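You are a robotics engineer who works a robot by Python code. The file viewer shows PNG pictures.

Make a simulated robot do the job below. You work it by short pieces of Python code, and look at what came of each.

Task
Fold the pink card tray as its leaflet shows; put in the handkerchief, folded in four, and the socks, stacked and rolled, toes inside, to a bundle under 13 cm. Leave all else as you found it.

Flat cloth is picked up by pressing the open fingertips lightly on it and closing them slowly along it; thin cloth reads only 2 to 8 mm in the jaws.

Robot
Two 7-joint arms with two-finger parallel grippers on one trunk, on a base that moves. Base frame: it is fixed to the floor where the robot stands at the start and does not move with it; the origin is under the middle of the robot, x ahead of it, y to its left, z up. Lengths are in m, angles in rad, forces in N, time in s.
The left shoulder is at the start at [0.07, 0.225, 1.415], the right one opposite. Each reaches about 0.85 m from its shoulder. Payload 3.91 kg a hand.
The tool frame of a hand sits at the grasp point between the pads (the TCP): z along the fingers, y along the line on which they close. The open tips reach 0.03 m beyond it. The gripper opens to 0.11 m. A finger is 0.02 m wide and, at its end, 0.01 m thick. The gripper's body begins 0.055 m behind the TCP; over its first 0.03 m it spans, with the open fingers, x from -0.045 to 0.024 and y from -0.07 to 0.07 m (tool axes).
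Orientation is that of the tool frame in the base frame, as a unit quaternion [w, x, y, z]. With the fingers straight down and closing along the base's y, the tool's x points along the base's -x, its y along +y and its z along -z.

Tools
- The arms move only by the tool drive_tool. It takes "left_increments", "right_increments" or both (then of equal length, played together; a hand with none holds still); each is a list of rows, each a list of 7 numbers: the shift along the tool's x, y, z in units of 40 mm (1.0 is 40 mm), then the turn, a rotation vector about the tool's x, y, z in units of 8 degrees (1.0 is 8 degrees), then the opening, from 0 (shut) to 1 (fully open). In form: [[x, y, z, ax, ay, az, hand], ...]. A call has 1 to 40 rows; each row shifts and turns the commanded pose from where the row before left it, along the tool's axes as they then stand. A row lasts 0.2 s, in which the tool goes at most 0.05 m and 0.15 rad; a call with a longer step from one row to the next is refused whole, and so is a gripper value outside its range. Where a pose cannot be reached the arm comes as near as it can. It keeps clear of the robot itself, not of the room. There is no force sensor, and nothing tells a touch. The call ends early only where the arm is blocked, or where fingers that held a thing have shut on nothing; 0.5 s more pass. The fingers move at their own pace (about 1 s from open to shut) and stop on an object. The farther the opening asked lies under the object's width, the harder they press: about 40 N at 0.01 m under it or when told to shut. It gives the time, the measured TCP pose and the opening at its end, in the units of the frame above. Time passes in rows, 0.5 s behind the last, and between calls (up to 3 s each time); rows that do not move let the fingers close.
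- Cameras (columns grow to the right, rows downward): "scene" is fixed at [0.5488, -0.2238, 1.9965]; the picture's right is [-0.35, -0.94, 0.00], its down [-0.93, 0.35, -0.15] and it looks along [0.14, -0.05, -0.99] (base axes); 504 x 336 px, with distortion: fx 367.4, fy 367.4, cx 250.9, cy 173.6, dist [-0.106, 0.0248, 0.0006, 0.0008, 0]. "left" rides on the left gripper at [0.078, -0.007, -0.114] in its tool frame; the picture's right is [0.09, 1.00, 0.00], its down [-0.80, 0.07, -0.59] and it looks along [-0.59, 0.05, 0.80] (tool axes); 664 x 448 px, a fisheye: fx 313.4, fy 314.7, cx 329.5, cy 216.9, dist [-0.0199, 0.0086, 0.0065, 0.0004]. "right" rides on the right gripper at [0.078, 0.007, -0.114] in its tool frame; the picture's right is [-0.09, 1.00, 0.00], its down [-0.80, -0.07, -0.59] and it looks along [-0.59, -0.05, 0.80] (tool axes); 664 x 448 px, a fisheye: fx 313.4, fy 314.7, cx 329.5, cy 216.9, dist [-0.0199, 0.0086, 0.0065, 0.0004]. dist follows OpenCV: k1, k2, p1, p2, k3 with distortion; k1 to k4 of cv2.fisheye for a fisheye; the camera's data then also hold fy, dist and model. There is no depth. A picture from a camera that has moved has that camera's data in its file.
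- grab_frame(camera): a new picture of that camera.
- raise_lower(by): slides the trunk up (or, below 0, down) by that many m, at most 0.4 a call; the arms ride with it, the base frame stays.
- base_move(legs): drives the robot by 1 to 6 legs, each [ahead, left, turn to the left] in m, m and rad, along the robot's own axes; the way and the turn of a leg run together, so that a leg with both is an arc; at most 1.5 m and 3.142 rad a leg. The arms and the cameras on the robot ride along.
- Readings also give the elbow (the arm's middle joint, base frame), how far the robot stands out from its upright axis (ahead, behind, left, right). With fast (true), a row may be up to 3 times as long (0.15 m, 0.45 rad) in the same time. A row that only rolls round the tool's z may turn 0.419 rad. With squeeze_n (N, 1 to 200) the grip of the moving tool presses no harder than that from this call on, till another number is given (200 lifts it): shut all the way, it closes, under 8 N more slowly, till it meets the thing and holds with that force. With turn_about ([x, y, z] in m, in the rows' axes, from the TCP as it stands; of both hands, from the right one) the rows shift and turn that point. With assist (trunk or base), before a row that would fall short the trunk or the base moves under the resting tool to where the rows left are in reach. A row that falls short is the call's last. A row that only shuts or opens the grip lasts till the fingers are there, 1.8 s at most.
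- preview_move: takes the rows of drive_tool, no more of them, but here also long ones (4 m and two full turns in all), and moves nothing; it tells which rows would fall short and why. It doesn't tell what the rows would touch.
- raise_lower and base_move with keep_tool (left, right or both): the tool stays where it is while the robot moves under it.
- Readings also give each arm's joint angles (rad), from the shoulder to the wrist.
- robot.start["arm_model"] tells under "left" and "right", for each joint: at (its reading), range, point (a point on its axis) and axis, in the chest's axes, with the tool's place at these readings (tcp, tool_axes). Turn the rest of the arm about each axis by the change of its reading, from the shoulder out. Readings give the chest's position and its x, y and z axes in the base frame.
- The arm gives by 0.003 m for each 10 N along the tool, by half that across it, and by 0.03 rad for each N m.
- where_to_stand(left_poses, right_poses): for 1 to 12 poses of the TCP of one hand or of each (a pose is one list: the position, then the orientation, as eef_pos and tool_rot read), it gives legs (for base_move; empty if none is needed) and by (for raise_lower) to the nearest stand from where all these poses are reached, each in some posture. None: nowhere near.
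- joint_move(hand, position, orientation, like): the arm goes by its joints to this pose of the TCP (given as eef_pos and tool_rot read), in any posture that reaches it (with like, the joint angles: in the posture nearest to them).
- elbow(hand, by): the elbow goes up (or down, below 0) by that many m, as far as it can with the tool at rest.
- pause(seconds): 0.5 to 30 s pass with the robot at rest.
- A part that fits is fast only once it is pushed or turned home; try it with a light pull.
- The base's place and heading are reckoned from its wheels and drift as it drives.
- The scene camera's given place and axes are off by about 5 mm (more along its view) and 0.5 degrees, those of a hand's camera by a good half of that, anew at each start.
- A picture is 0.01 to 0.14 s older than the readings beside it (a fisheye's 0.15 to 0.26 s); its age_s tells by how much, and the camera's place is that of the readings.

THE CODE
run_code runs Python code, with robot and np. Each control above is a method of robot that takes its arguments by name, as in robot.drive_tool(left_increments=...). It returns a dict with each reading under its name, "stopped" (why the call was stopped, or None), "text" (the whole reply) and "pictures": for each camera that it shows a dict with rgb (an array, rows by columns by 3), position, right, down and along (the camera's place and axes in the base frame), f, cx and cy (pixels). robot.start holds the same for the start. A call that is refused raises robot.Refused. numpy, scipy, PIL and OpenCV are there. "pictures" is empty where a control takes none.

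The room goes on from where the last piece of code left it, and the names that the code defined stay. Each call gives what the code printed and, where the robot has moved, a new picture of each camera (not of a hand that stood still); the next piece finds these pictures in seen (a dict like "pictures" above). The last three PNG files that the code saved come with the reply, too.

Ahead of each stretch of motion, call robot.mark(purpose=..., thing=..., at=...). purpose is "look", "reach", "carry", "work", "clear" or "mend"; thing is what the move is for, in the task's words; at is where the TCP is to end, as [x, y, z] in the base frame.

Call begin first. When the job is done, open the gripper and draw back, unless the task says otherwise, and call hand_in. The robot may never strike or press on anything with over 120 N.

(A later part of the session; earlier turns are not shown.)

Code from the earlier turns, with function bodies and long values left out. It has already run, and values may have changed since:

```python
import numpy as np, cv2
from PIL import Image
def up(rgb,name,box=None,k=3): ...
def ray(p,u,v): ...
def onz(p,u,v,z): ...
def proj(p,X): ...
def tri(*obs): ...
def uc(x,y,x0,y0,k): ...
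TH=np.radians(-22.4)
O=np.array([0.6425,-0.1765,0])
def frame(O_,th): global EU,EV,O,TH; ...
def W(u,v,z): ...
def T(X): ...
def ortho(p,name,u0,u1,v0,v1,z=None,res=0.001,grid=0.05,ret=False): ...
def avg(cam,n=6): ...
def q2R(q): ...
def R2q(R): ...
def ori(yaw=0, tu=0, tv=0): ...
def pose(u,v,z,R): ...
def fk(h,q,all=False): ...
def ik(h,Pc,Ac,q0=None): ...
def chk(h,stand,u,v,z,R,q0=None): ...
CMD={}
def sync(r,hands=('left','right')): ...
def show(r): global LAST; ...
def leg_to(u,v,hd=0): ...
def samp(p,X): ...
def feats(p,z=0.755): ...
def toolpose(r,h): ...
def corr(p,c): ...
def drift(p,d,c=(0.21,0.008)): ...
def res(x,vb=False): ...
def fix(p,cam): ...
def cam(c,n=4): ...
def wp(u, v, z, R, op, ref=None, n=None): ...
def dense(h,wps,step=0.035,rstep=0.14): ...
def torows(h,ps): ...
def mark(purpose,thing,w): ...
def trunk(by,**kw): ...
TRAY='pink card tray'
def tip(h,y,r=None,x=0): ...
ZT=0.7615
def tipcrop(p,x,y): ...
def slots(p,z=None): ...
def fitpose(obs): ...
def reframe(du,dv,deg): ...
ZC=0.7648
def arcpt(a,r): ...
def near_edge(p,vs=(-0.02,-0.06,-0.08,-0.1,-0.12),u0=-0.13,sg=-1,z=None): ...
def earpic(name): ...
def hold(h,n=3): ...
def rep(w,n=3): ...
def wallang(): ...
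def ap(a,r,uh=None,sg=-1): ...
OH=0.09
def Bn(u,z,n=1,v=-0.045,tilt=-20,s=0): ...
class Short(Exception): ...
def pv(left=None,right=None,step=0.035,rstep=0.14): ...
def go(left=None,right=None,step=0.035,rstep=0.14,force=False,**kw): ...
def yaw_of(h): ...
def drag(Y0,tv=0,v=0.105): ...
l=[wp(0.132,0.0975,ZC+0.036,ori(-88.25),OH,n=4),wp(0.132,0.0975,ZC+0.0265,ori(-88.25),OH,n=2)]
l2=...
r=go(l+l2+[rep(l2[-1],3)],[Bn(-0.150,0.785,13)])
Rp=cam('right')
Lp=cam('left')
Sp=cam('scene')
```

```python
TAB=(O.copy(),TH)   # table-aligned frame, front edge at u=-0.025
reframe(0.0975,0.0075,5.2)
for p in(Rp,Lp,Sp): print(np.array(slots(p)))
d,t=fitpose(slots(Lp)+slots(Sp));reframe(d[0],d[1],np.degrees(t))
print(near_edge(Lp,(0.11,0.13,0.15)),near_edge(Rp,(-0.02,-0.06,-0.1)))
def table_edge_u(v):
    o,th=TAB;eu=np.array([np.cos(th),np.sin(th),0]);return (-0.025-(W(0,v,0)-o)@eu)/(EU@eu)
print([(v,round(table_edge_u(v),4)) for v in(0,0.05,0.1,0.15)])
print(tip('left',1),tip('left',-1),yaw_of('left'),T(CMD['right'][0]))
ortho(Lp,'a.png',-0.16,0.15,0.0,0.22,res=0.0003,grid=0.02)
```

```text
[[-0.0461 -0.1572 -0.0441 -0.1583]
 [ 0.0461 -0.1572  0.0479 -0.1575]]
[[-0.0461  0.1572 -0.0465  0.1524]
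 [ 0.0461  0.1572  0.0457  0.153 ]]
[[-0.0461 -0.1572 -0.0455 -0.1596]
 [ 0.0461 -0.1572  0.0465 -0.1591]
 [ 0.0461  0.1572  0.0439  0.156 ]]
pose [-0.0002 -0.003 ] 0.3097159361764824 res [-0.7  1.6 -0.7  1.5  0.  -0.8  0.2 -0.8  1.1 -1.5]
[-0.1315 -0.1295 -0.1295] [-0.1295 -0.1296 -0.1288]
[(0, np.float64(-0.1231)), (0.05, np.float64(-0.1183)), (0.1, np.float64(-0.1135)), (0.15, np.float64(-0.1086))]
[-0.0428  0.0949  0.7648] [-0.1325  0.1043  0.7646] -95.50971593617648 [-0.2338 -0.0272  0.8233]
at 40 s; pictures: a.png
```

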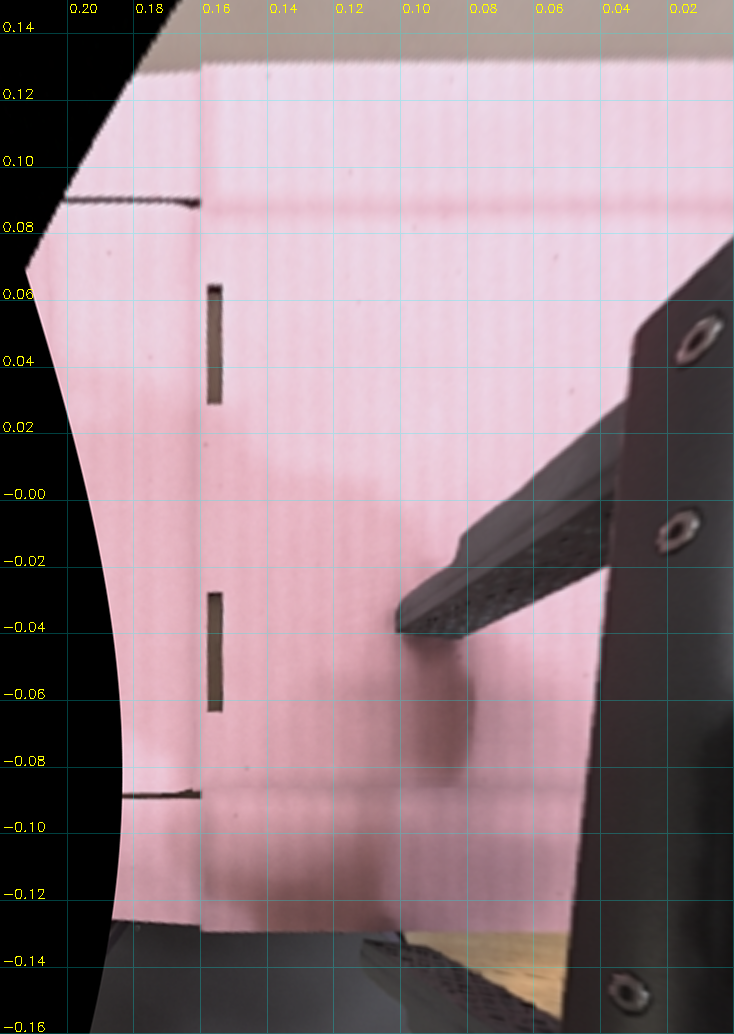

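```python
def LB(u,z,n=1,v=0.09,tilt=-28,s=0,op=0.07): return wp(u,v,z,ori(-90,tilt,0),op,ref=[0,-op/2,0.03-s],n=n)
l=[LB(-0.137,0.769,2,v=0.1,tilt=-4,op=0.09),LB(-0.139,0.762,4,tilt=-24),LB(-0.136,0.752,2),LB(-0.1265,0.7515,2)]
rr=[wp(-0.02,-0.058,ZC+0.045,ori(90),0.09,n=7),wp(0.0,-0.06,ZC+0.034,ori(90),0.09,n=1),wp(0.0,-0.06,ZC+0.019,ori(90),0.09,n=2)]
mark('reach',TRAY,l[-1])
r=go(l+[rep(l[-1],2)],rr)
print(tip('left',1),tip('left',-1),tip('right',1),tip('right',-1))
```

```text
t 43.3 stopped None chest z 1.351 base [0.2106, 0.0078, -0.379]
  left uvz [-0.1099  0.0907  0.7953] err mm [-0.2  0.7  0.9] rot err [-0.07 -0.12 -0.06] open 0.0694 q [ 0.58  0.62 -1.8   1.78  0.1  -1.19  0.18]
  right uvz [ 0.0008 -0.0588  0.7948] err mm [ 0.8  1.2 11. ] rot err [0.32 0.05 0.13] open 0.0902 q [ 0.32  0.1  -0.52  1.17 -0.98 -1.27 -0.24]
[-0.0651  0.0907  0.7852] [-0.1264  0.0907  0.7525] [-0.0443 -0.0587  0.7648] [ 0.0459 -0.0585  0.7648]
at 43 s; pictures: scene, right, left
```

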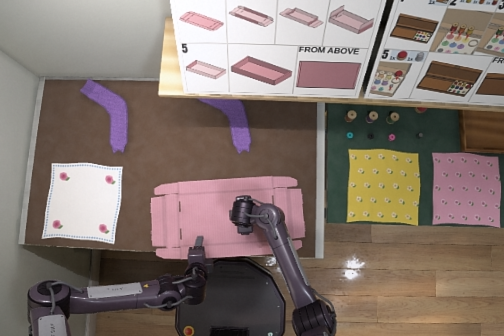

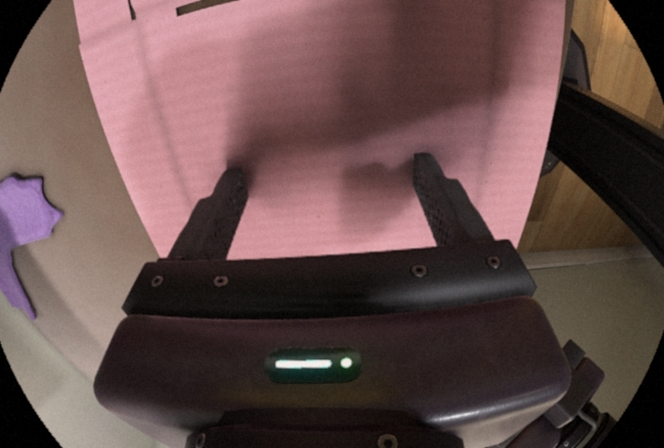

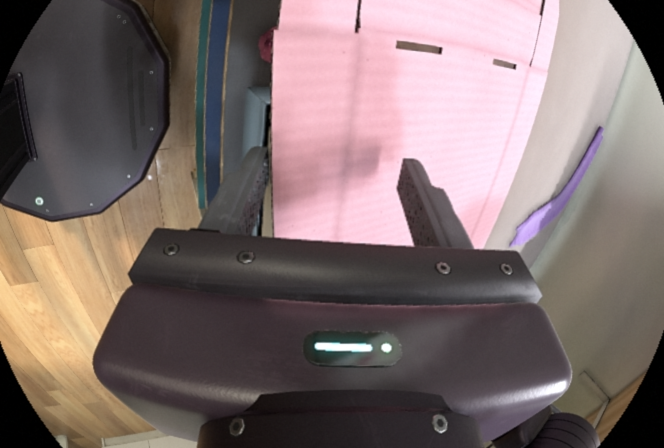

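```python
def hp(a,r,uh=-0.0865,sg=-1,t=0.001,zh=0.7635):
    a=np.radians(a);return (uh+sg*(r*np.cos(a)+t*np.sin(a)),zh+r*np.sin(a)-t*np.cos(a))
l=[LB(*hp(a,0.0422),1,s=0.0115) for a in(0,6,14,24,36,48)]
mark('work',TRAY,LB(*hp(108,0.031),1))
r=go(l+[rep(l[-1],3)]);print(tip('left',-1))
```

```text
t 45.2 stopped None chest z 1.3509 base [0.2108, 0.0079, -0.379]
  left uvz [-0.0965  0.0944  0.8232] err mm [-3.2  4.4 -3.8] rot err [ 0.53  0.54 -0.47] open 0.0707 q [ 0.54  0.68 -1.66  1.87 -0.02 -1.24  0.16]
  right uvz [ 0.0054 -0.057   0.7948] err mm [ 5.4  3.  11. ] rot err [ 0.5  -0.09 -1.18] open 0.0902 q [ 0.32  0.1  -0.51  1.17 -0.96 -1.27 -0.23]
[-0.114   0.0949  0.7803]
at 45 s; pictures: scene, right, left
```

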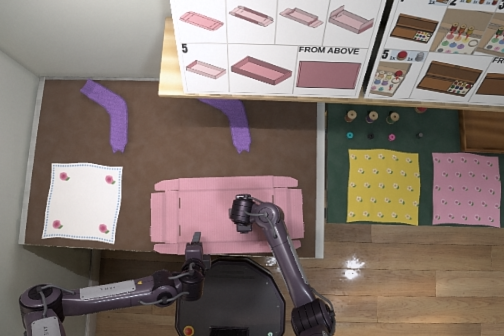

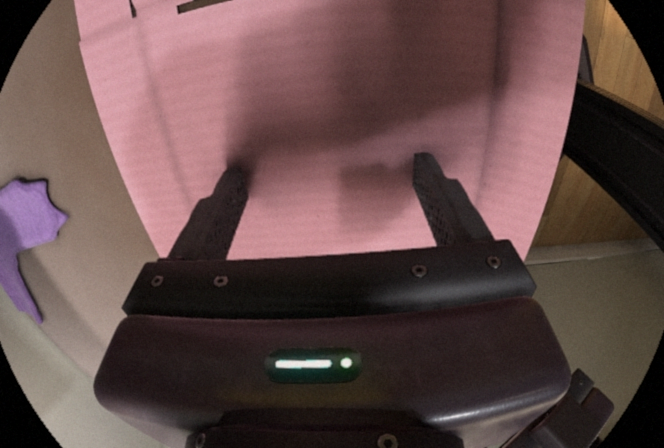

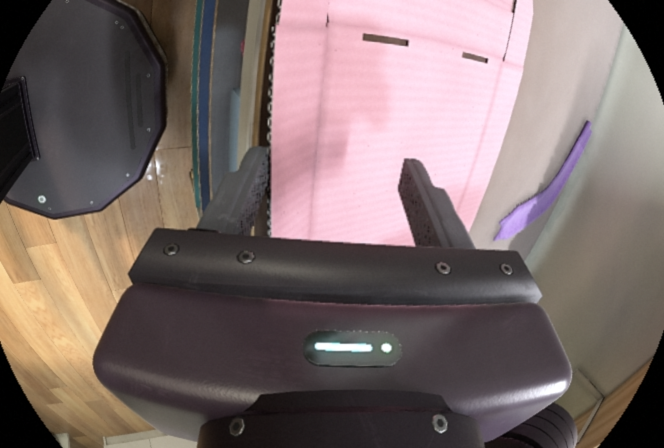

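```python
Rp=cam('right');Lp=cam('left');Sp=cam('scene')
ortho(Sp,'a.png',-0.2,0.2,-0.35,0.35,res=0.0005)
ortho(Lp,'b.png',-0.16,0.15,0.0,0.25,res=0.0003,grid=0.02)
ortho(Rp,'c.png',-0.16,0.15,-0.2,0.03,res=0.0003,grid=0.02)
for p in(Rp,Lp,Sp): print(np.array(slots(p)))
```

```text
[]
[]
[[0.0461 0.1572 0.0562 0.1595]]
at 45 s; pictures: a.png, b.png, c.png
```

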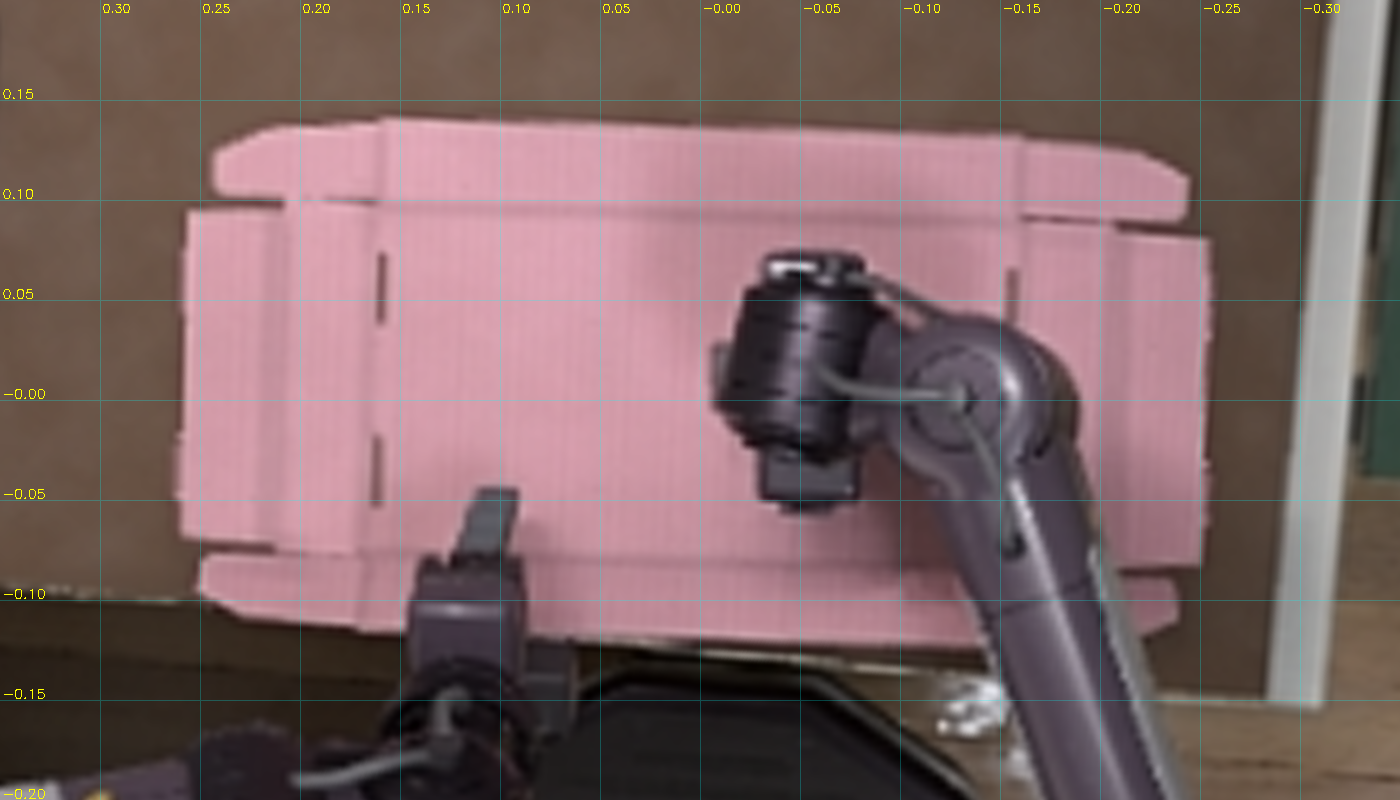

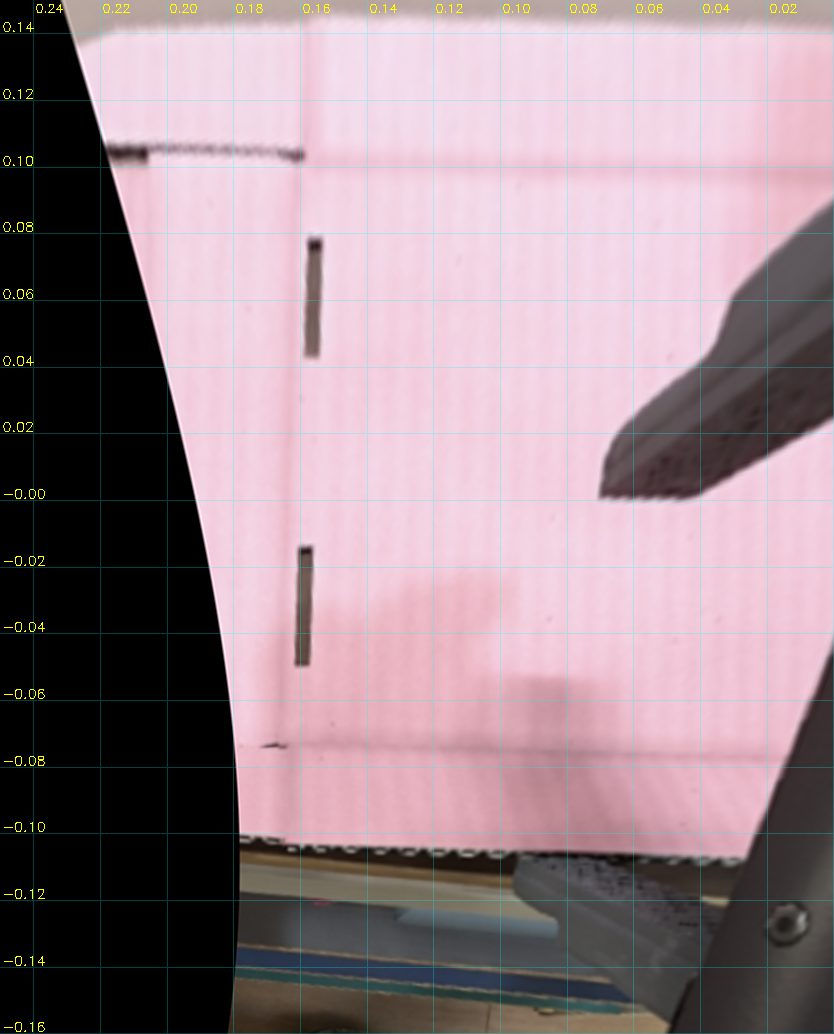

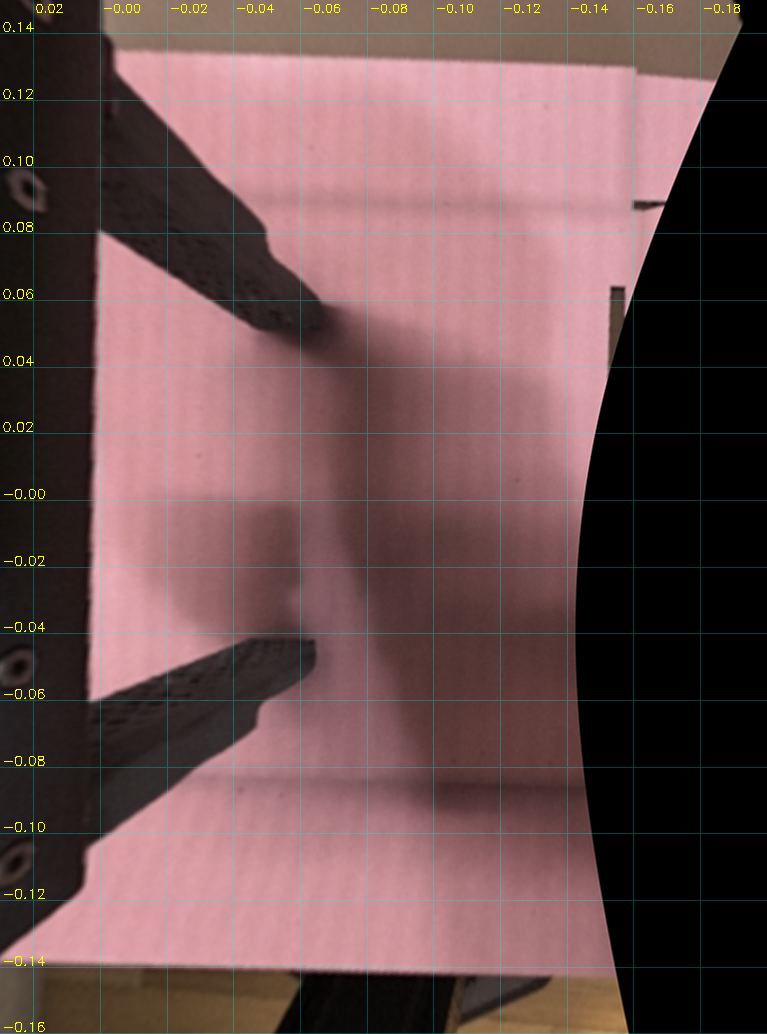

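```python
reframe(0.0057,0.002,-1.8)
pr,Rr_,gr=CMD['right']
l=[LB(*hp(a,r_),1,tilt=t) for a,r_,t in[(33,.0385,-33),(38,.0375,-38),(46,.037,-38),(54,.037,-36),(63,.037,-33)]]
mark('work',TRAY,l[-1])
r=go([hold('left',1)]+l+[rep(l[-1],3)],[dict(p=pr+[0,0,-0.006],R=Rr_,g=gr,n=1)]);print(tip('left',-1))
Rp=cam('right');Lp=cam('left');Sp=cam('scene')
ortho(Sp,'a.png',-0.2,0.2,-0.35,0.35,res=0.0005)
for p in(Rp,Lp,Sp): print(np.array(slots(p)))
```

```text
t 47.1 stopped None chest z 1.351 base [0.2107, 0.0078, -0.379]
  left uvz [-0.097   0.0894  0.8397] err mm [-5.8 -0.6 -0.5] rot err [-0.38  0.82 -0.48] open 0.0707 q [ 0.68  0.69 -1.85  1.91  0.15 -1.23  0.13]
  right uvz [ 0.0016 -0.059   0.7947] err mm [ 5.4  3.1 16.9] rot err [ 0.51 -0.08 -1.18] open 0.0902 q [ 0.33  0.1  -0.52  1.15 -0.96 -1.26 -0.23]
[-0.111   0.0892  0.7955]
[]
[[-0.0461  0.1572 -0.0421  0.1554]
 [ 0.0461  0.1572  0.0506  0.1555]]
[[-0.0461  0.1572 -0.0469  0.1585]
 [ 0.0461  0.1572  0.0452  0.159 ]]
at 47 s; pictures: scene, left, a.png
```

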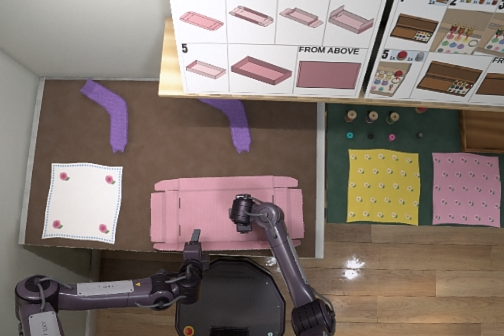

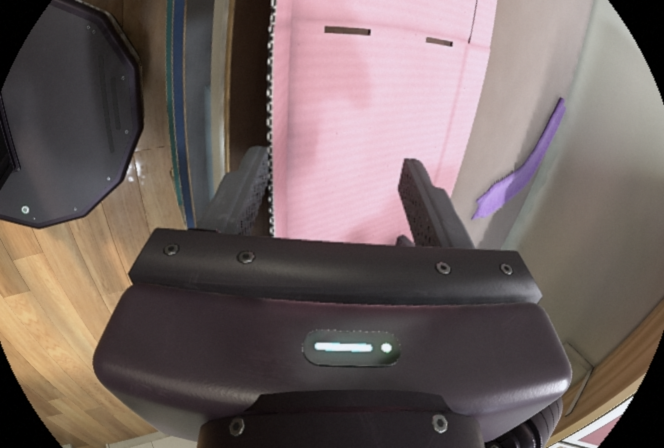

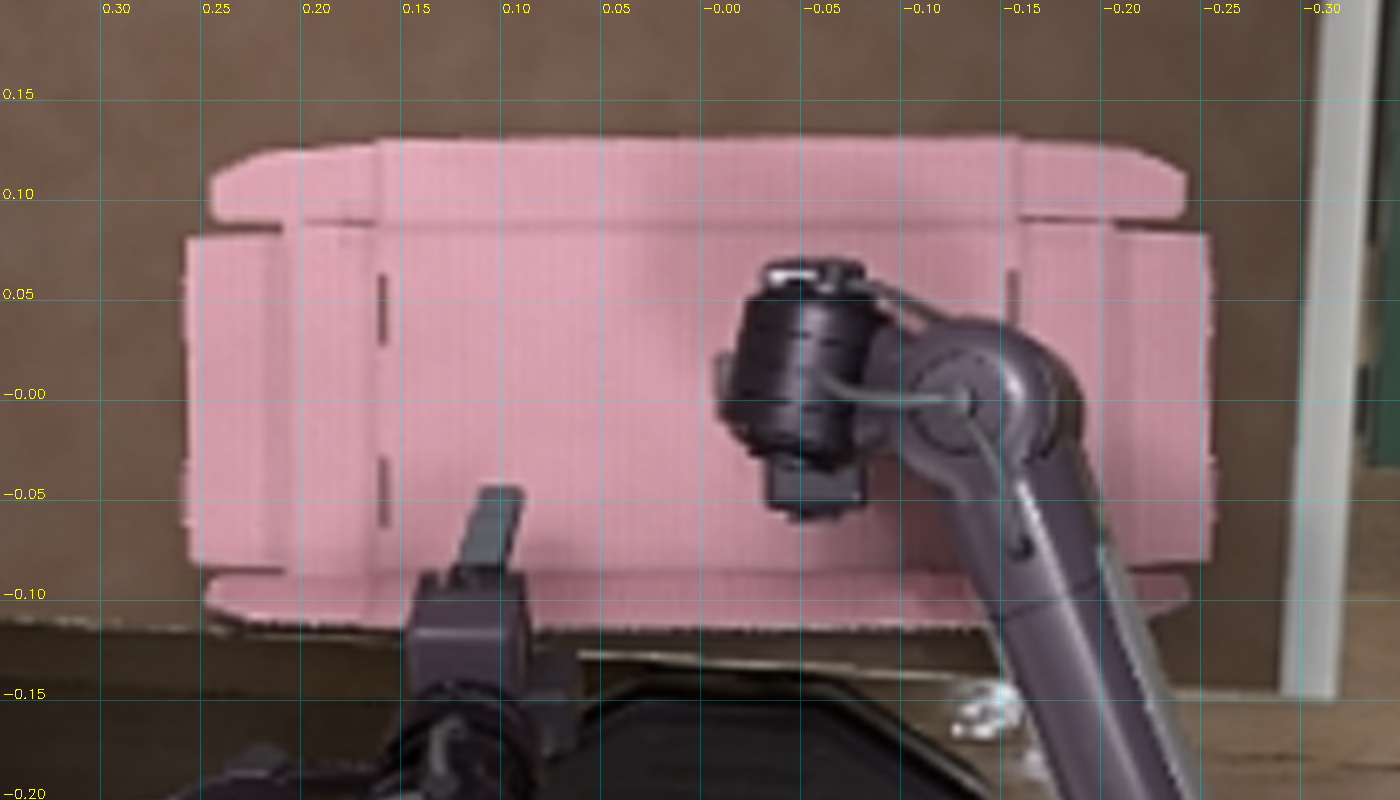

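```python
l=[LB(*hp(a,r_),1,tilt=t) for a,r_,t in[(75,.0365,-27),(88,.036,-21),(100,.036,-15),(112,.036,-9),(122,.036,-5)]]
mark('work',TRAY,l[-1])
r=go(l+[rep(l[-1],3)]);print(tip('left',-1))
Sp=cam('scene');Rp=cam('right');ortho(Sp,'a.png',-0.2,0.2,-0.35,0.35,res=0.0005);print(slots(Sp))
up(cam('left')['rgb'],'b.png',k=2)
```

```text
t 48.9 stopped None chest z 1.3508 base [0.2107, 0.0078, -0.379]
  left uvz [-0.0378  0.0898  0.8303] err mm [-1.8 -0.2  2.8] rot err [ 0.12  0.25 -0.39] open 0.0699 q [ 0.17  0.22 -0.51  1.51 -1.22 -1.32  0.19]
  right uvz [ 0.0016 -0.059   0.7947] err mm [ 5.4  3.1 16.9] rot err [ 0.51 -0.08 -1.18] open 0.0902 q [ 0.33  0.1  -0.52  1.15 -0.96 -1.27 -0.23]
[-0.0701  0.0901  0.7975]
[(0.0461, 0.1572, np.float64(0.04524999999999997), np.float64(0.15903723404255315))]
at 49 s; pictures: scene, left, a.png, b.png
```

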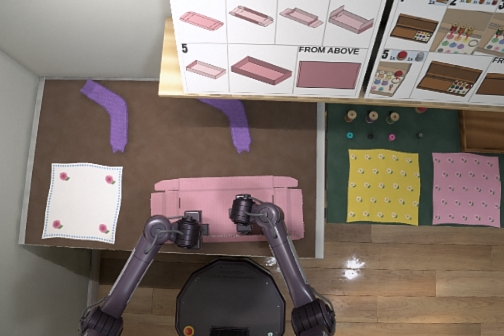

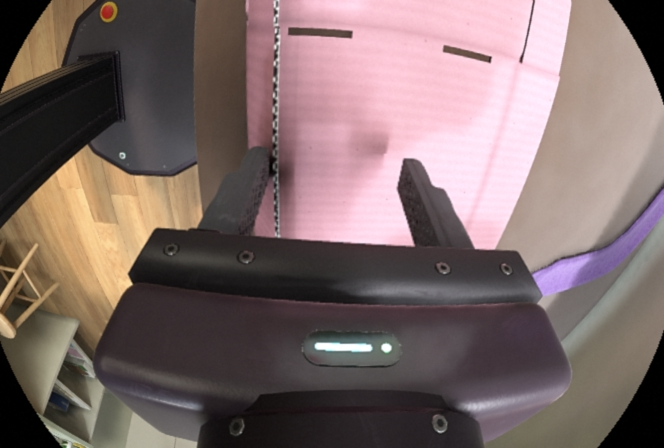

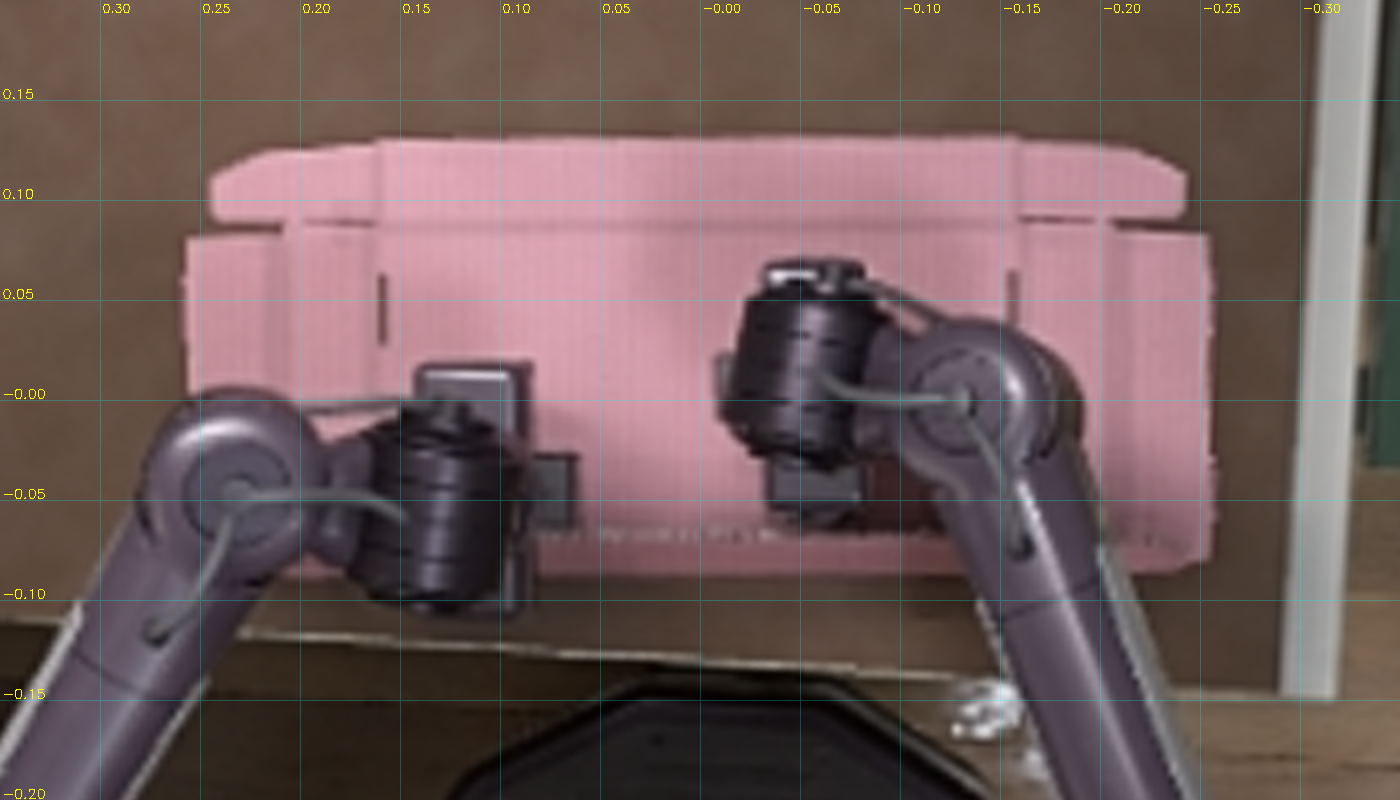

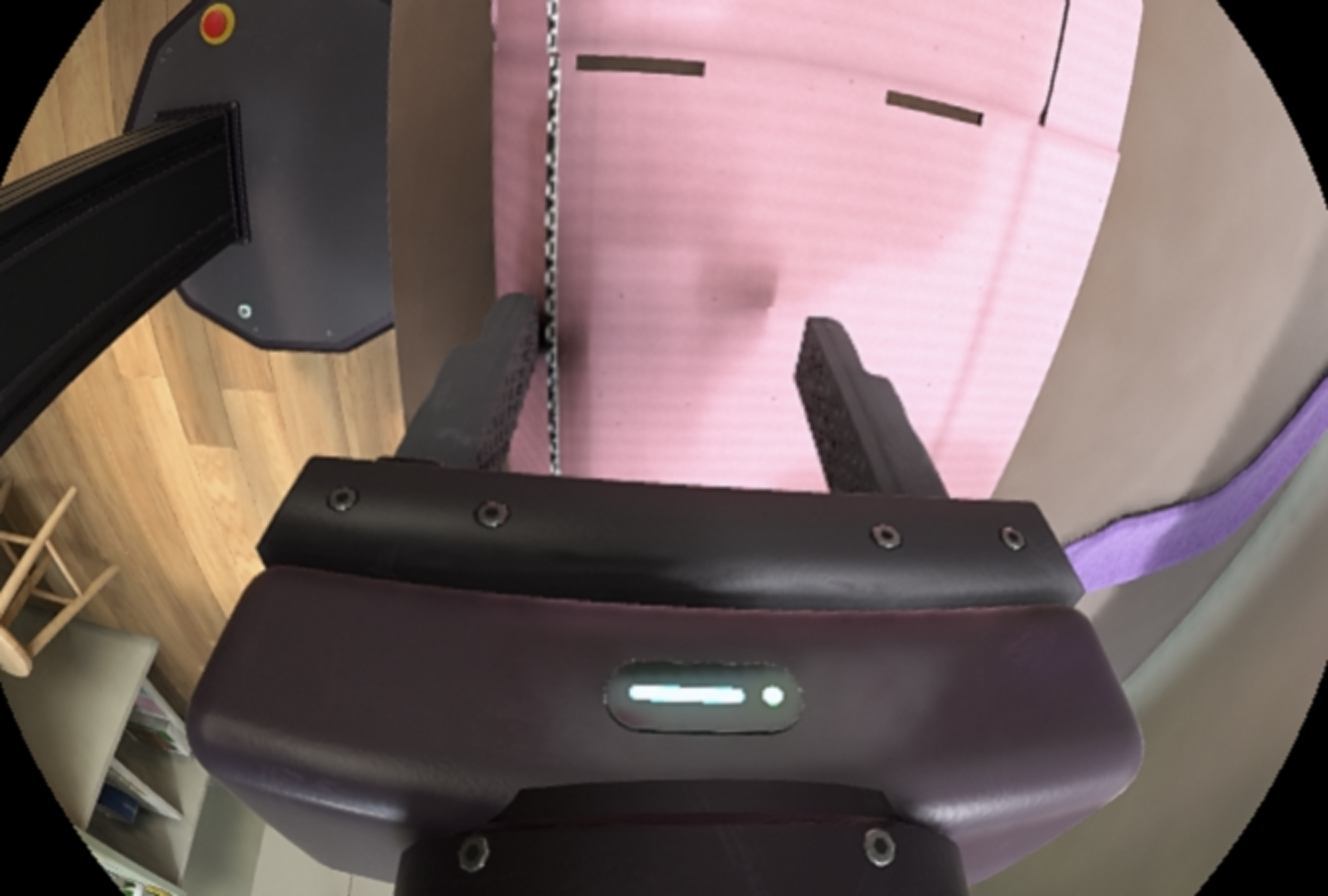

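```python
l=[wp(-0.060,0.09,0.831,ori(-90,-2),0.068,n=1),wp(-0.083,0.09,0.827,ori(-90),0.066,n=1),wp(-0.088,0.09,0.815,ori(-90),0.064,n=1)]
mark('reach',TRAY,l[-1])
r=go(l+[rep(l[-1],3)])
Lp=cam('left');Sp=cam('scene');Rp=cam('right')
def wallview(p,name,uh=-0.0865,sg=-1,angs=(60,70,80,90,100,110),vr=(-0.16,0.16),box=None,k=2):
    im=cv2.resize(p['rgb'],None,fx=k,fy=k,interpolation=cv2.INTER_CUBIC)
    for a in angs:
        u,z=hp(a,0.0435,uh,sg,t=0,zh=ZT-0.001);q=(proj(p,[W(u,v,z) for v in np.linspace(*vr,40)])+.5)*k-.5
        for x in q: cv2.circle(im,(int(x[0]),int(x[1])),1,(0,255,0) if a==90 else (0,0,255),-1)
    if box: im=im[box[1]*k:box[3]*k,box[0]*k:box[2]*k]
    Image.fromarray(im).save(name)
wallview(Lp,'a.png',box=(200,0,480,260),k=4);wallview(Rp,'b.png',box=(400,0,664,300),k=4)
ortho(Sp,'c.png',-0.2,0.2,-0.35,0.35,res=0.0005)
```

```text
t 50.4 stopped None chest z 1.3502 base [0.2107, 0.0078, -0.379]
  left uvz [-0.0879  0.0908  0.8165] err mm [0.1 0.8 1.5] rot err [-0.13 -0.19 -0.37] open 0.0629 q [-0.01  0.15 -0.39  1.59 -1.17 -1.42  0.04]
  right uvz [ 0.0017 -0.059   0.7947] err mm [ 5.5  3.2 16.9] rot err [ 0.51 -0.08 -1.18] open 0.0902 q [ 0.33  0.09 -0.51  1.16 -0.96 -1.27 -0.23]
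at 50 s; pictures: scene, left, a.png, b.png, c.png
```

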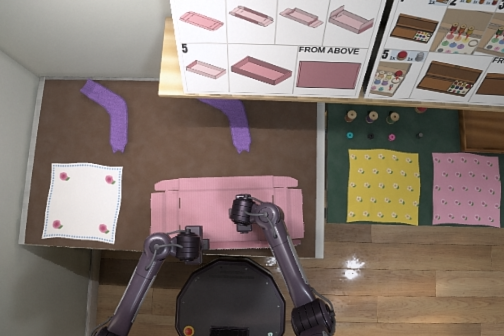

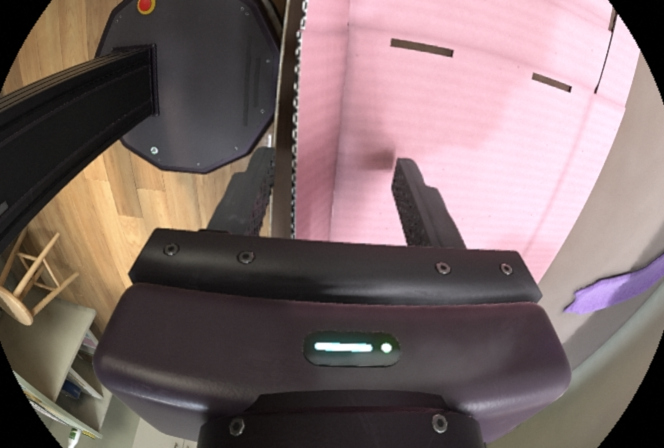

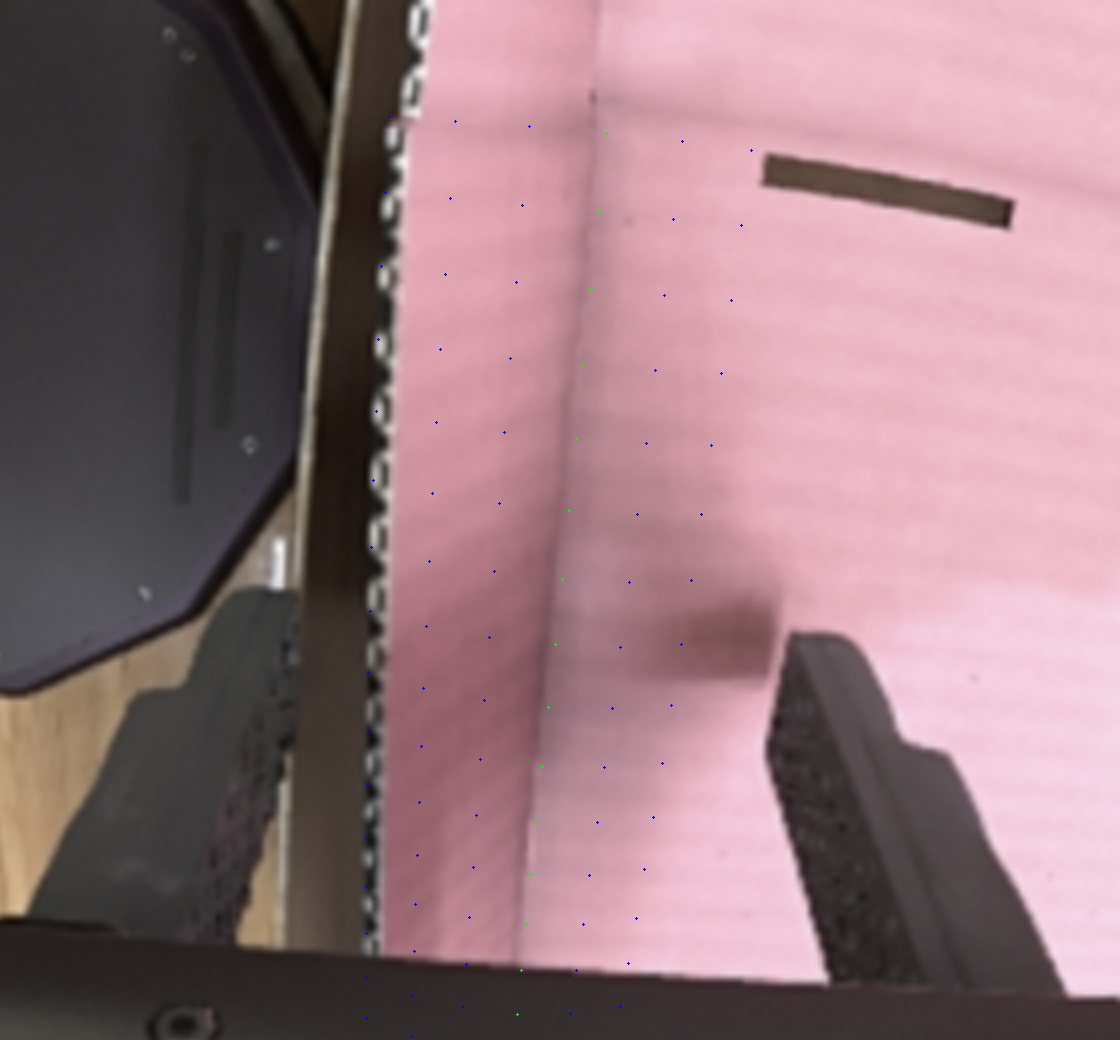

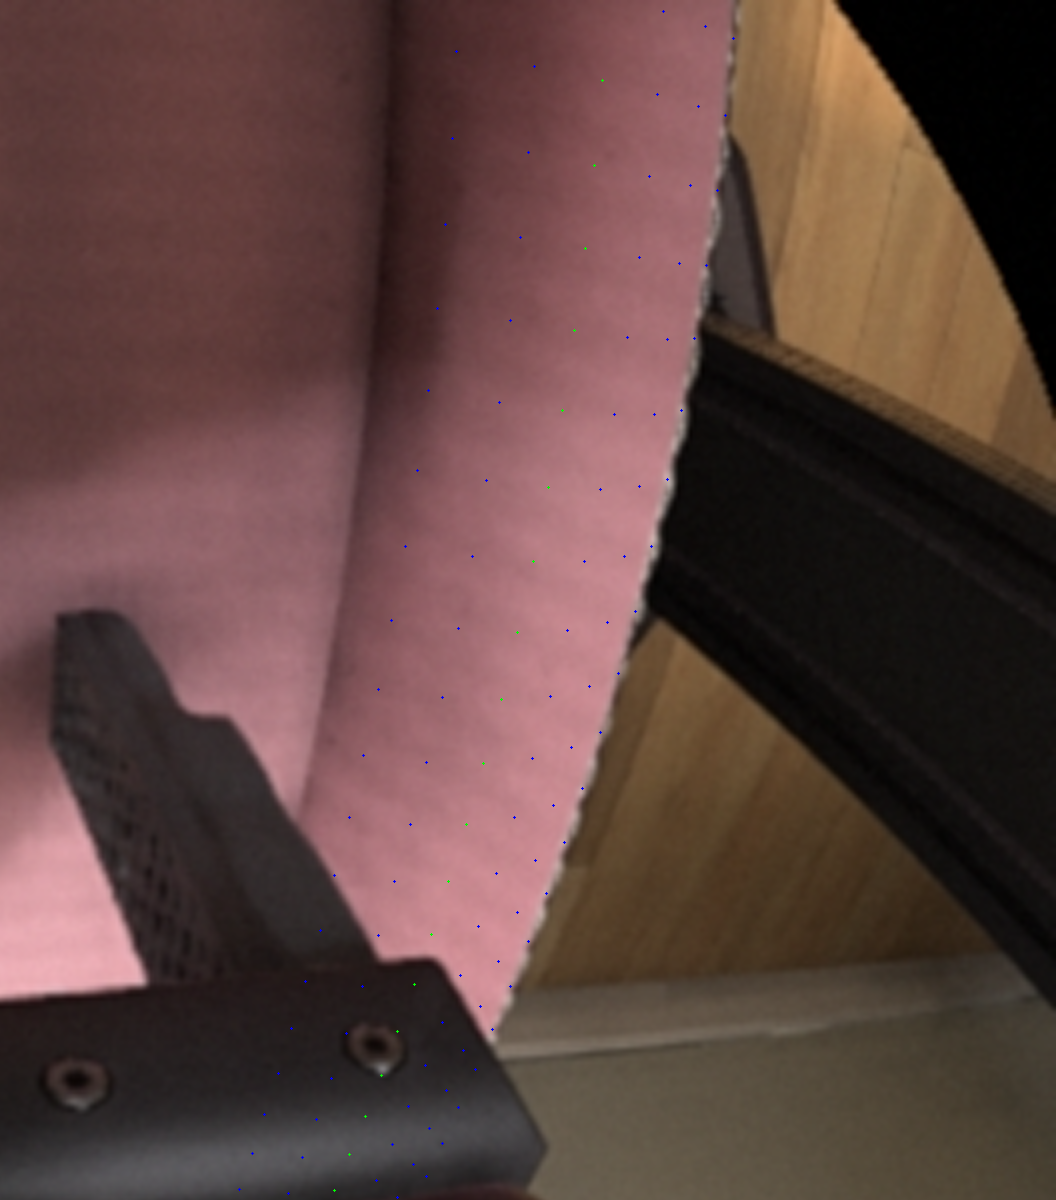

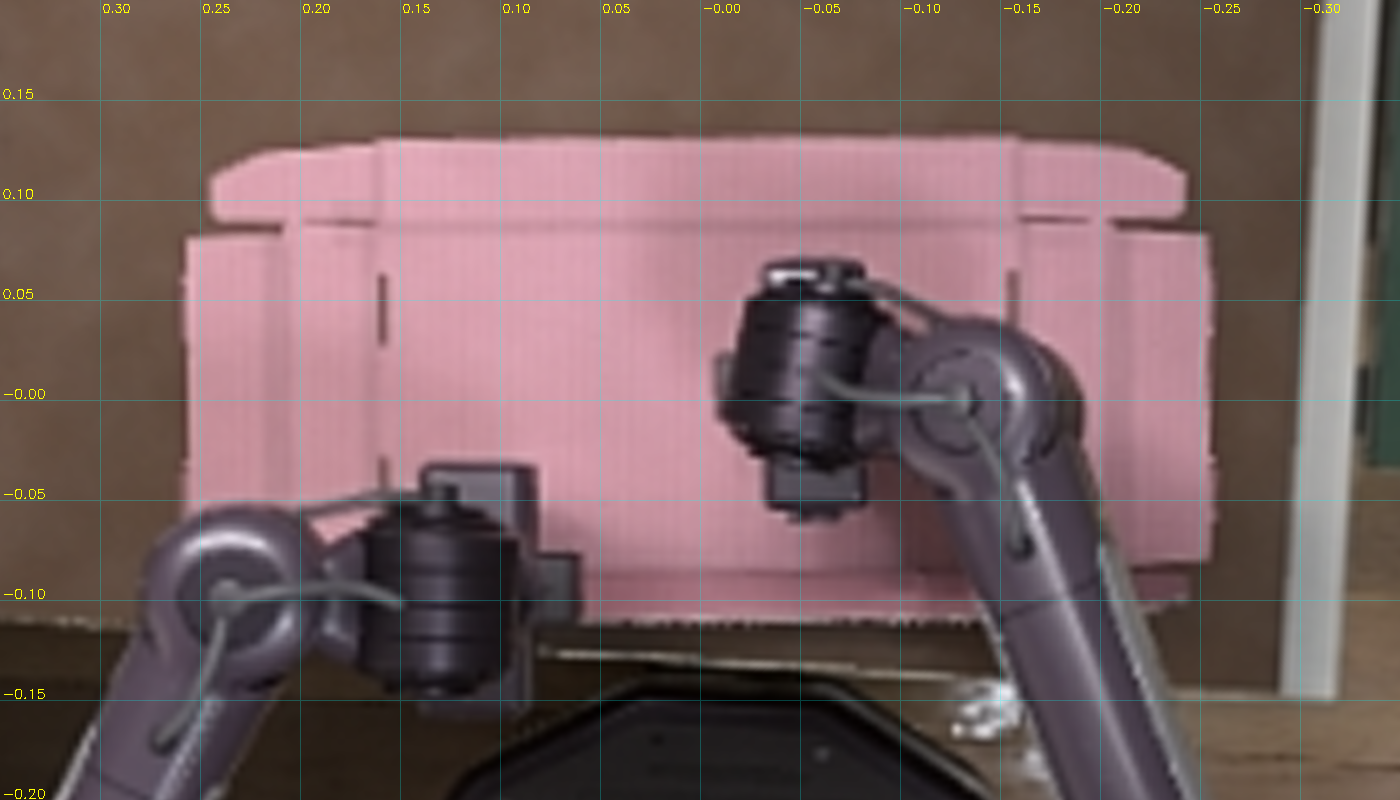

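```python
pr,Rr_,gr=CMD['right']
l=[LB(*hp(a,0.035),1,tilt=-2,op=0.064) for a in(68,86,104,120,134,146,156)]
mark('work',TRAY,l[-1])
r=go([hold('left',1)]+l+[rep(l[-1],3)],[dict(p=pr+[0,0,0.006],R=Rr_,g=0.036/0.11,n=1)])
def tipang(h,y,uh=-0.0865,sg=-1):
    t=tip(h,y);du=(t[0]-uh)*sg;dz=t[2]-0.7635;rr_=np.hypot(du,dz);print('tip',t,'r',round(rr_,4),'angle',round(np.degrees(np.arctan2(dz,du)+0.001/rr_),1))
tipang('left',-1)
l=[LB(*hp(a,0.036),1,tilt=-1,op=0.064) for a in(135,110)]+[wp(-0.080,0.09,0.826,ori(-90),0.064,n=1),wp(-0.0865,0.09,0.808,ori(-90),0.05,n=1)]
mark('reach',TRAY,l[-1])
r=go(l+[rep(l[-1],3)])
Lp=cam('left');Sp=cam('scene');Rp=cam('right')
wallview(Lp,'a.png',box=(200,0,480,260),k=4)
ortho(Sp,'c.png',-0.2,0.2,-0.35,0.35,res=0.0005)
for p in(Rp,Lp,Sp): print(np.array(slots(p)))
```

```text
STOPPED t: 51.5
left_eef_pos: [0.5803, -0.0519, 0.8255]
left_tool_rot: [0.013, 0.812, 0.584, 0.007]
left_opening: 0.0629
left_joint angles: [0.005, 0.14, -0.368, 1.597, -1.178, -1.44, 0.037]
left_elbow: [0.388, 0.213, 1.052]
right_eef_pos: [0.6013, -0.2168, 0.7951]
right_tool_rot: [0.001, -0.598, 0.802, 0.001]
right_opening: 0.0499
right_joint angles: [0.318, 0.098, -0.513, 1.178, -0.981, -1.285, -0.229]
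right_elbow: [0.284, -0.289, 1.071]
left joints allow a turn about the tool's z of: [4.538, -5.236]
right joints allow a turn about the tool's z of: [3.142, -4.189]
trunk travel left (down, up): [-0.845, 0.095]
robot x, y, heading: [0.2108, 0.0077, -0.379]
stands out: [0.51, 0.26, 0.32, 0.32]
chest position: [0.2118, 0.004, 1.3496]
chest axes: [[0.9285, -0.3713, -0.0032], [0.3713, 0.9285, -0.0004], [0.0031, -0.0008, 1.0]]
stopped in row 4 (right hand): the arm was blocked; the commanded pose is now the measured one
t 51.5 stopped stopped in row 4 (right hand): the arm was blocked; the commanded pose is now the measured one chest z 1.3496 base [0.2108, 0.0077, -0.379]
  left uvz [-0.07    0.0904  0.8255] err mm [-46.    0.4  15.8] rot err [-0.22  0.32 -0.37] open 0.0629 q [ 0.    0.14 -0.37  1.6  -1.18 -1.44  0.04]
  right uvz [ 0.0014 -0.0597  0.7951] err mm [ 5.2  2.5 11.3] rot err [ 0.16  0.03 -0.19] open 0.0499 q [ 0.32  0.1  -0.51  1.18 -0.98 -1.28 -0.23]
t: 51.5
left_eef_pos: [0.5803, -0.0519, 0.8255]
left_tool_rot: [0.013, 0.812, 0.584, 0.007]
left_opening: 0.0629
left_joint angles: [0.005, 0.14, -0.368, 1.597, -1.178, -1.44, 0.037]
left_elbow: [0.388, 0.213, 1.052]
right_eef_pos: [0.6013, -0.2168, 0.7951]
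right_tool_rot: [0.001, -0.598, 0.802, 0.001]
right_opening: 0.0499
right_joint angles: [0.318, 0.098, -0.513, 1.178, -0.981, -1.285, -0.229]
right_elbow: [0.284, -0.289, 1.071]
left joints allow a turn about the tool's z of: [4.538, -5.236]
right joints allow a turn about the tool's z of: [3.142, -4.189]
trunk travel left (down, up): [-0.845, 0.095]
robot x, y, heading: [0.2108, 0.0077, -0.379]
stands out: [0.51, 0.26, 0.32, 0.32]
chest position: [0.2118, 0.004, 1.3496]
chest axes: [[0.9285, -0.3713, -0.0032], [0.3713, 0.9285, -0.0004], [0.0031, -0.0008, 1.0]]
stopped in row 4 (right hand): the arm was blocked; the commanded pose is now the measured one
Traceback (most recent call last):
  File "code45", line 5, in <module>
    r=go([hold('left',1)]+l+[rep(l[-1],3)],[dict(p=pr+[0,0,0.006],R=Rr_,g=0.036/0.11,n=1)])
  File "code33", line 16, in go
    print(r['text']);sync(r,[h for h,w in(('left',left),('right',right)) if w]);raise Short('fell short')
                                                                                ^^^^^^^^^^^^^^^^^^^^^^^^^
Short: fell short
at 52 s; pictures: scene, right, left
```

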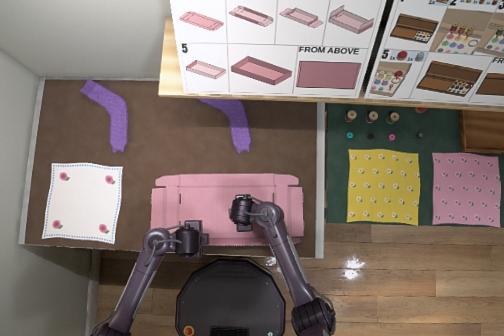

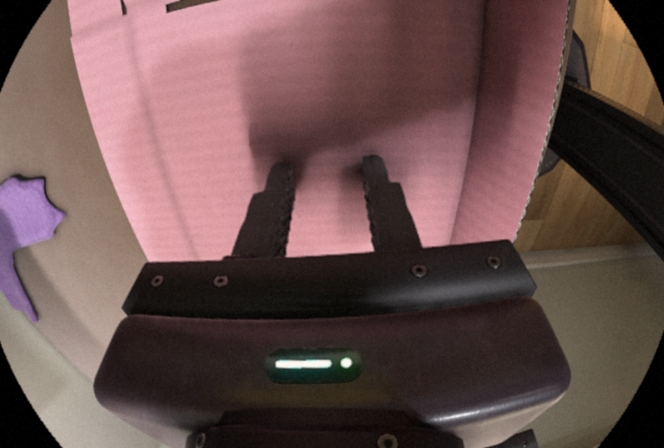

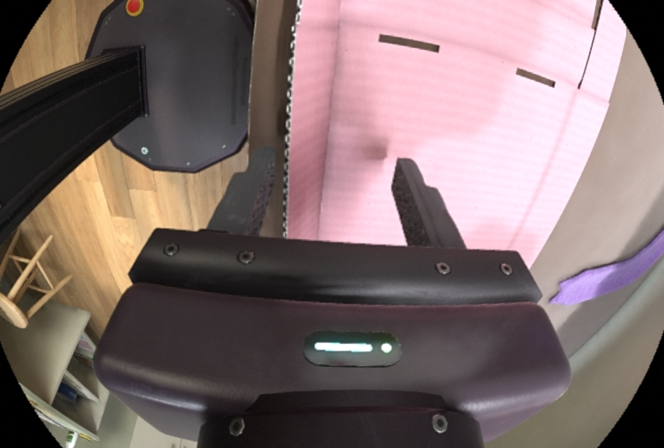

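```python
r=robot.pause(seconds=0.5);sync(r);show(r)
Lp=cam('left');Sp=cam('scene');Rp=cam('right')
ortho(Sp,'a.png',-0.2,0.2,-0.35,0.35,res=0.0005)
ortho(Lp,'b.png',-0.16,0.15,0.0,0.25,res=0.0003,grid=0.02)
ortho(Rp,'c.png',-0.16,0.15,-0.2,0.03,res=0.0003,grid=0.02)
for p in(Rp,Lp,Sp): print(np.array(slots(p)))
```

```text
t 52.2 stopped None chest z 1.35 base [0.2108, 0.0078, -0.379]
  left uvz [-0.0709  0.0903  0.8255] err mm [0. 0. 0.] rot err [0. 0. 0.] open 0.0629 q [ 0.    0.14 -0.37  1.6  -1.18 -1.44  0.04]
  right uvz [ 0.0006 -0.0601  0.7951] err mm [0. 0. 0.] rot err [0. 0. 0.] open 0.0679 q [ 0.31  0.1  -0.52  1.18 -0.98 -1.28 -0.23]
[]
[]
[[0.0461 0.1572 0.0596 0.1568]]
at 52 s; pictures: scene, right, a.png, b.png, c.png
```

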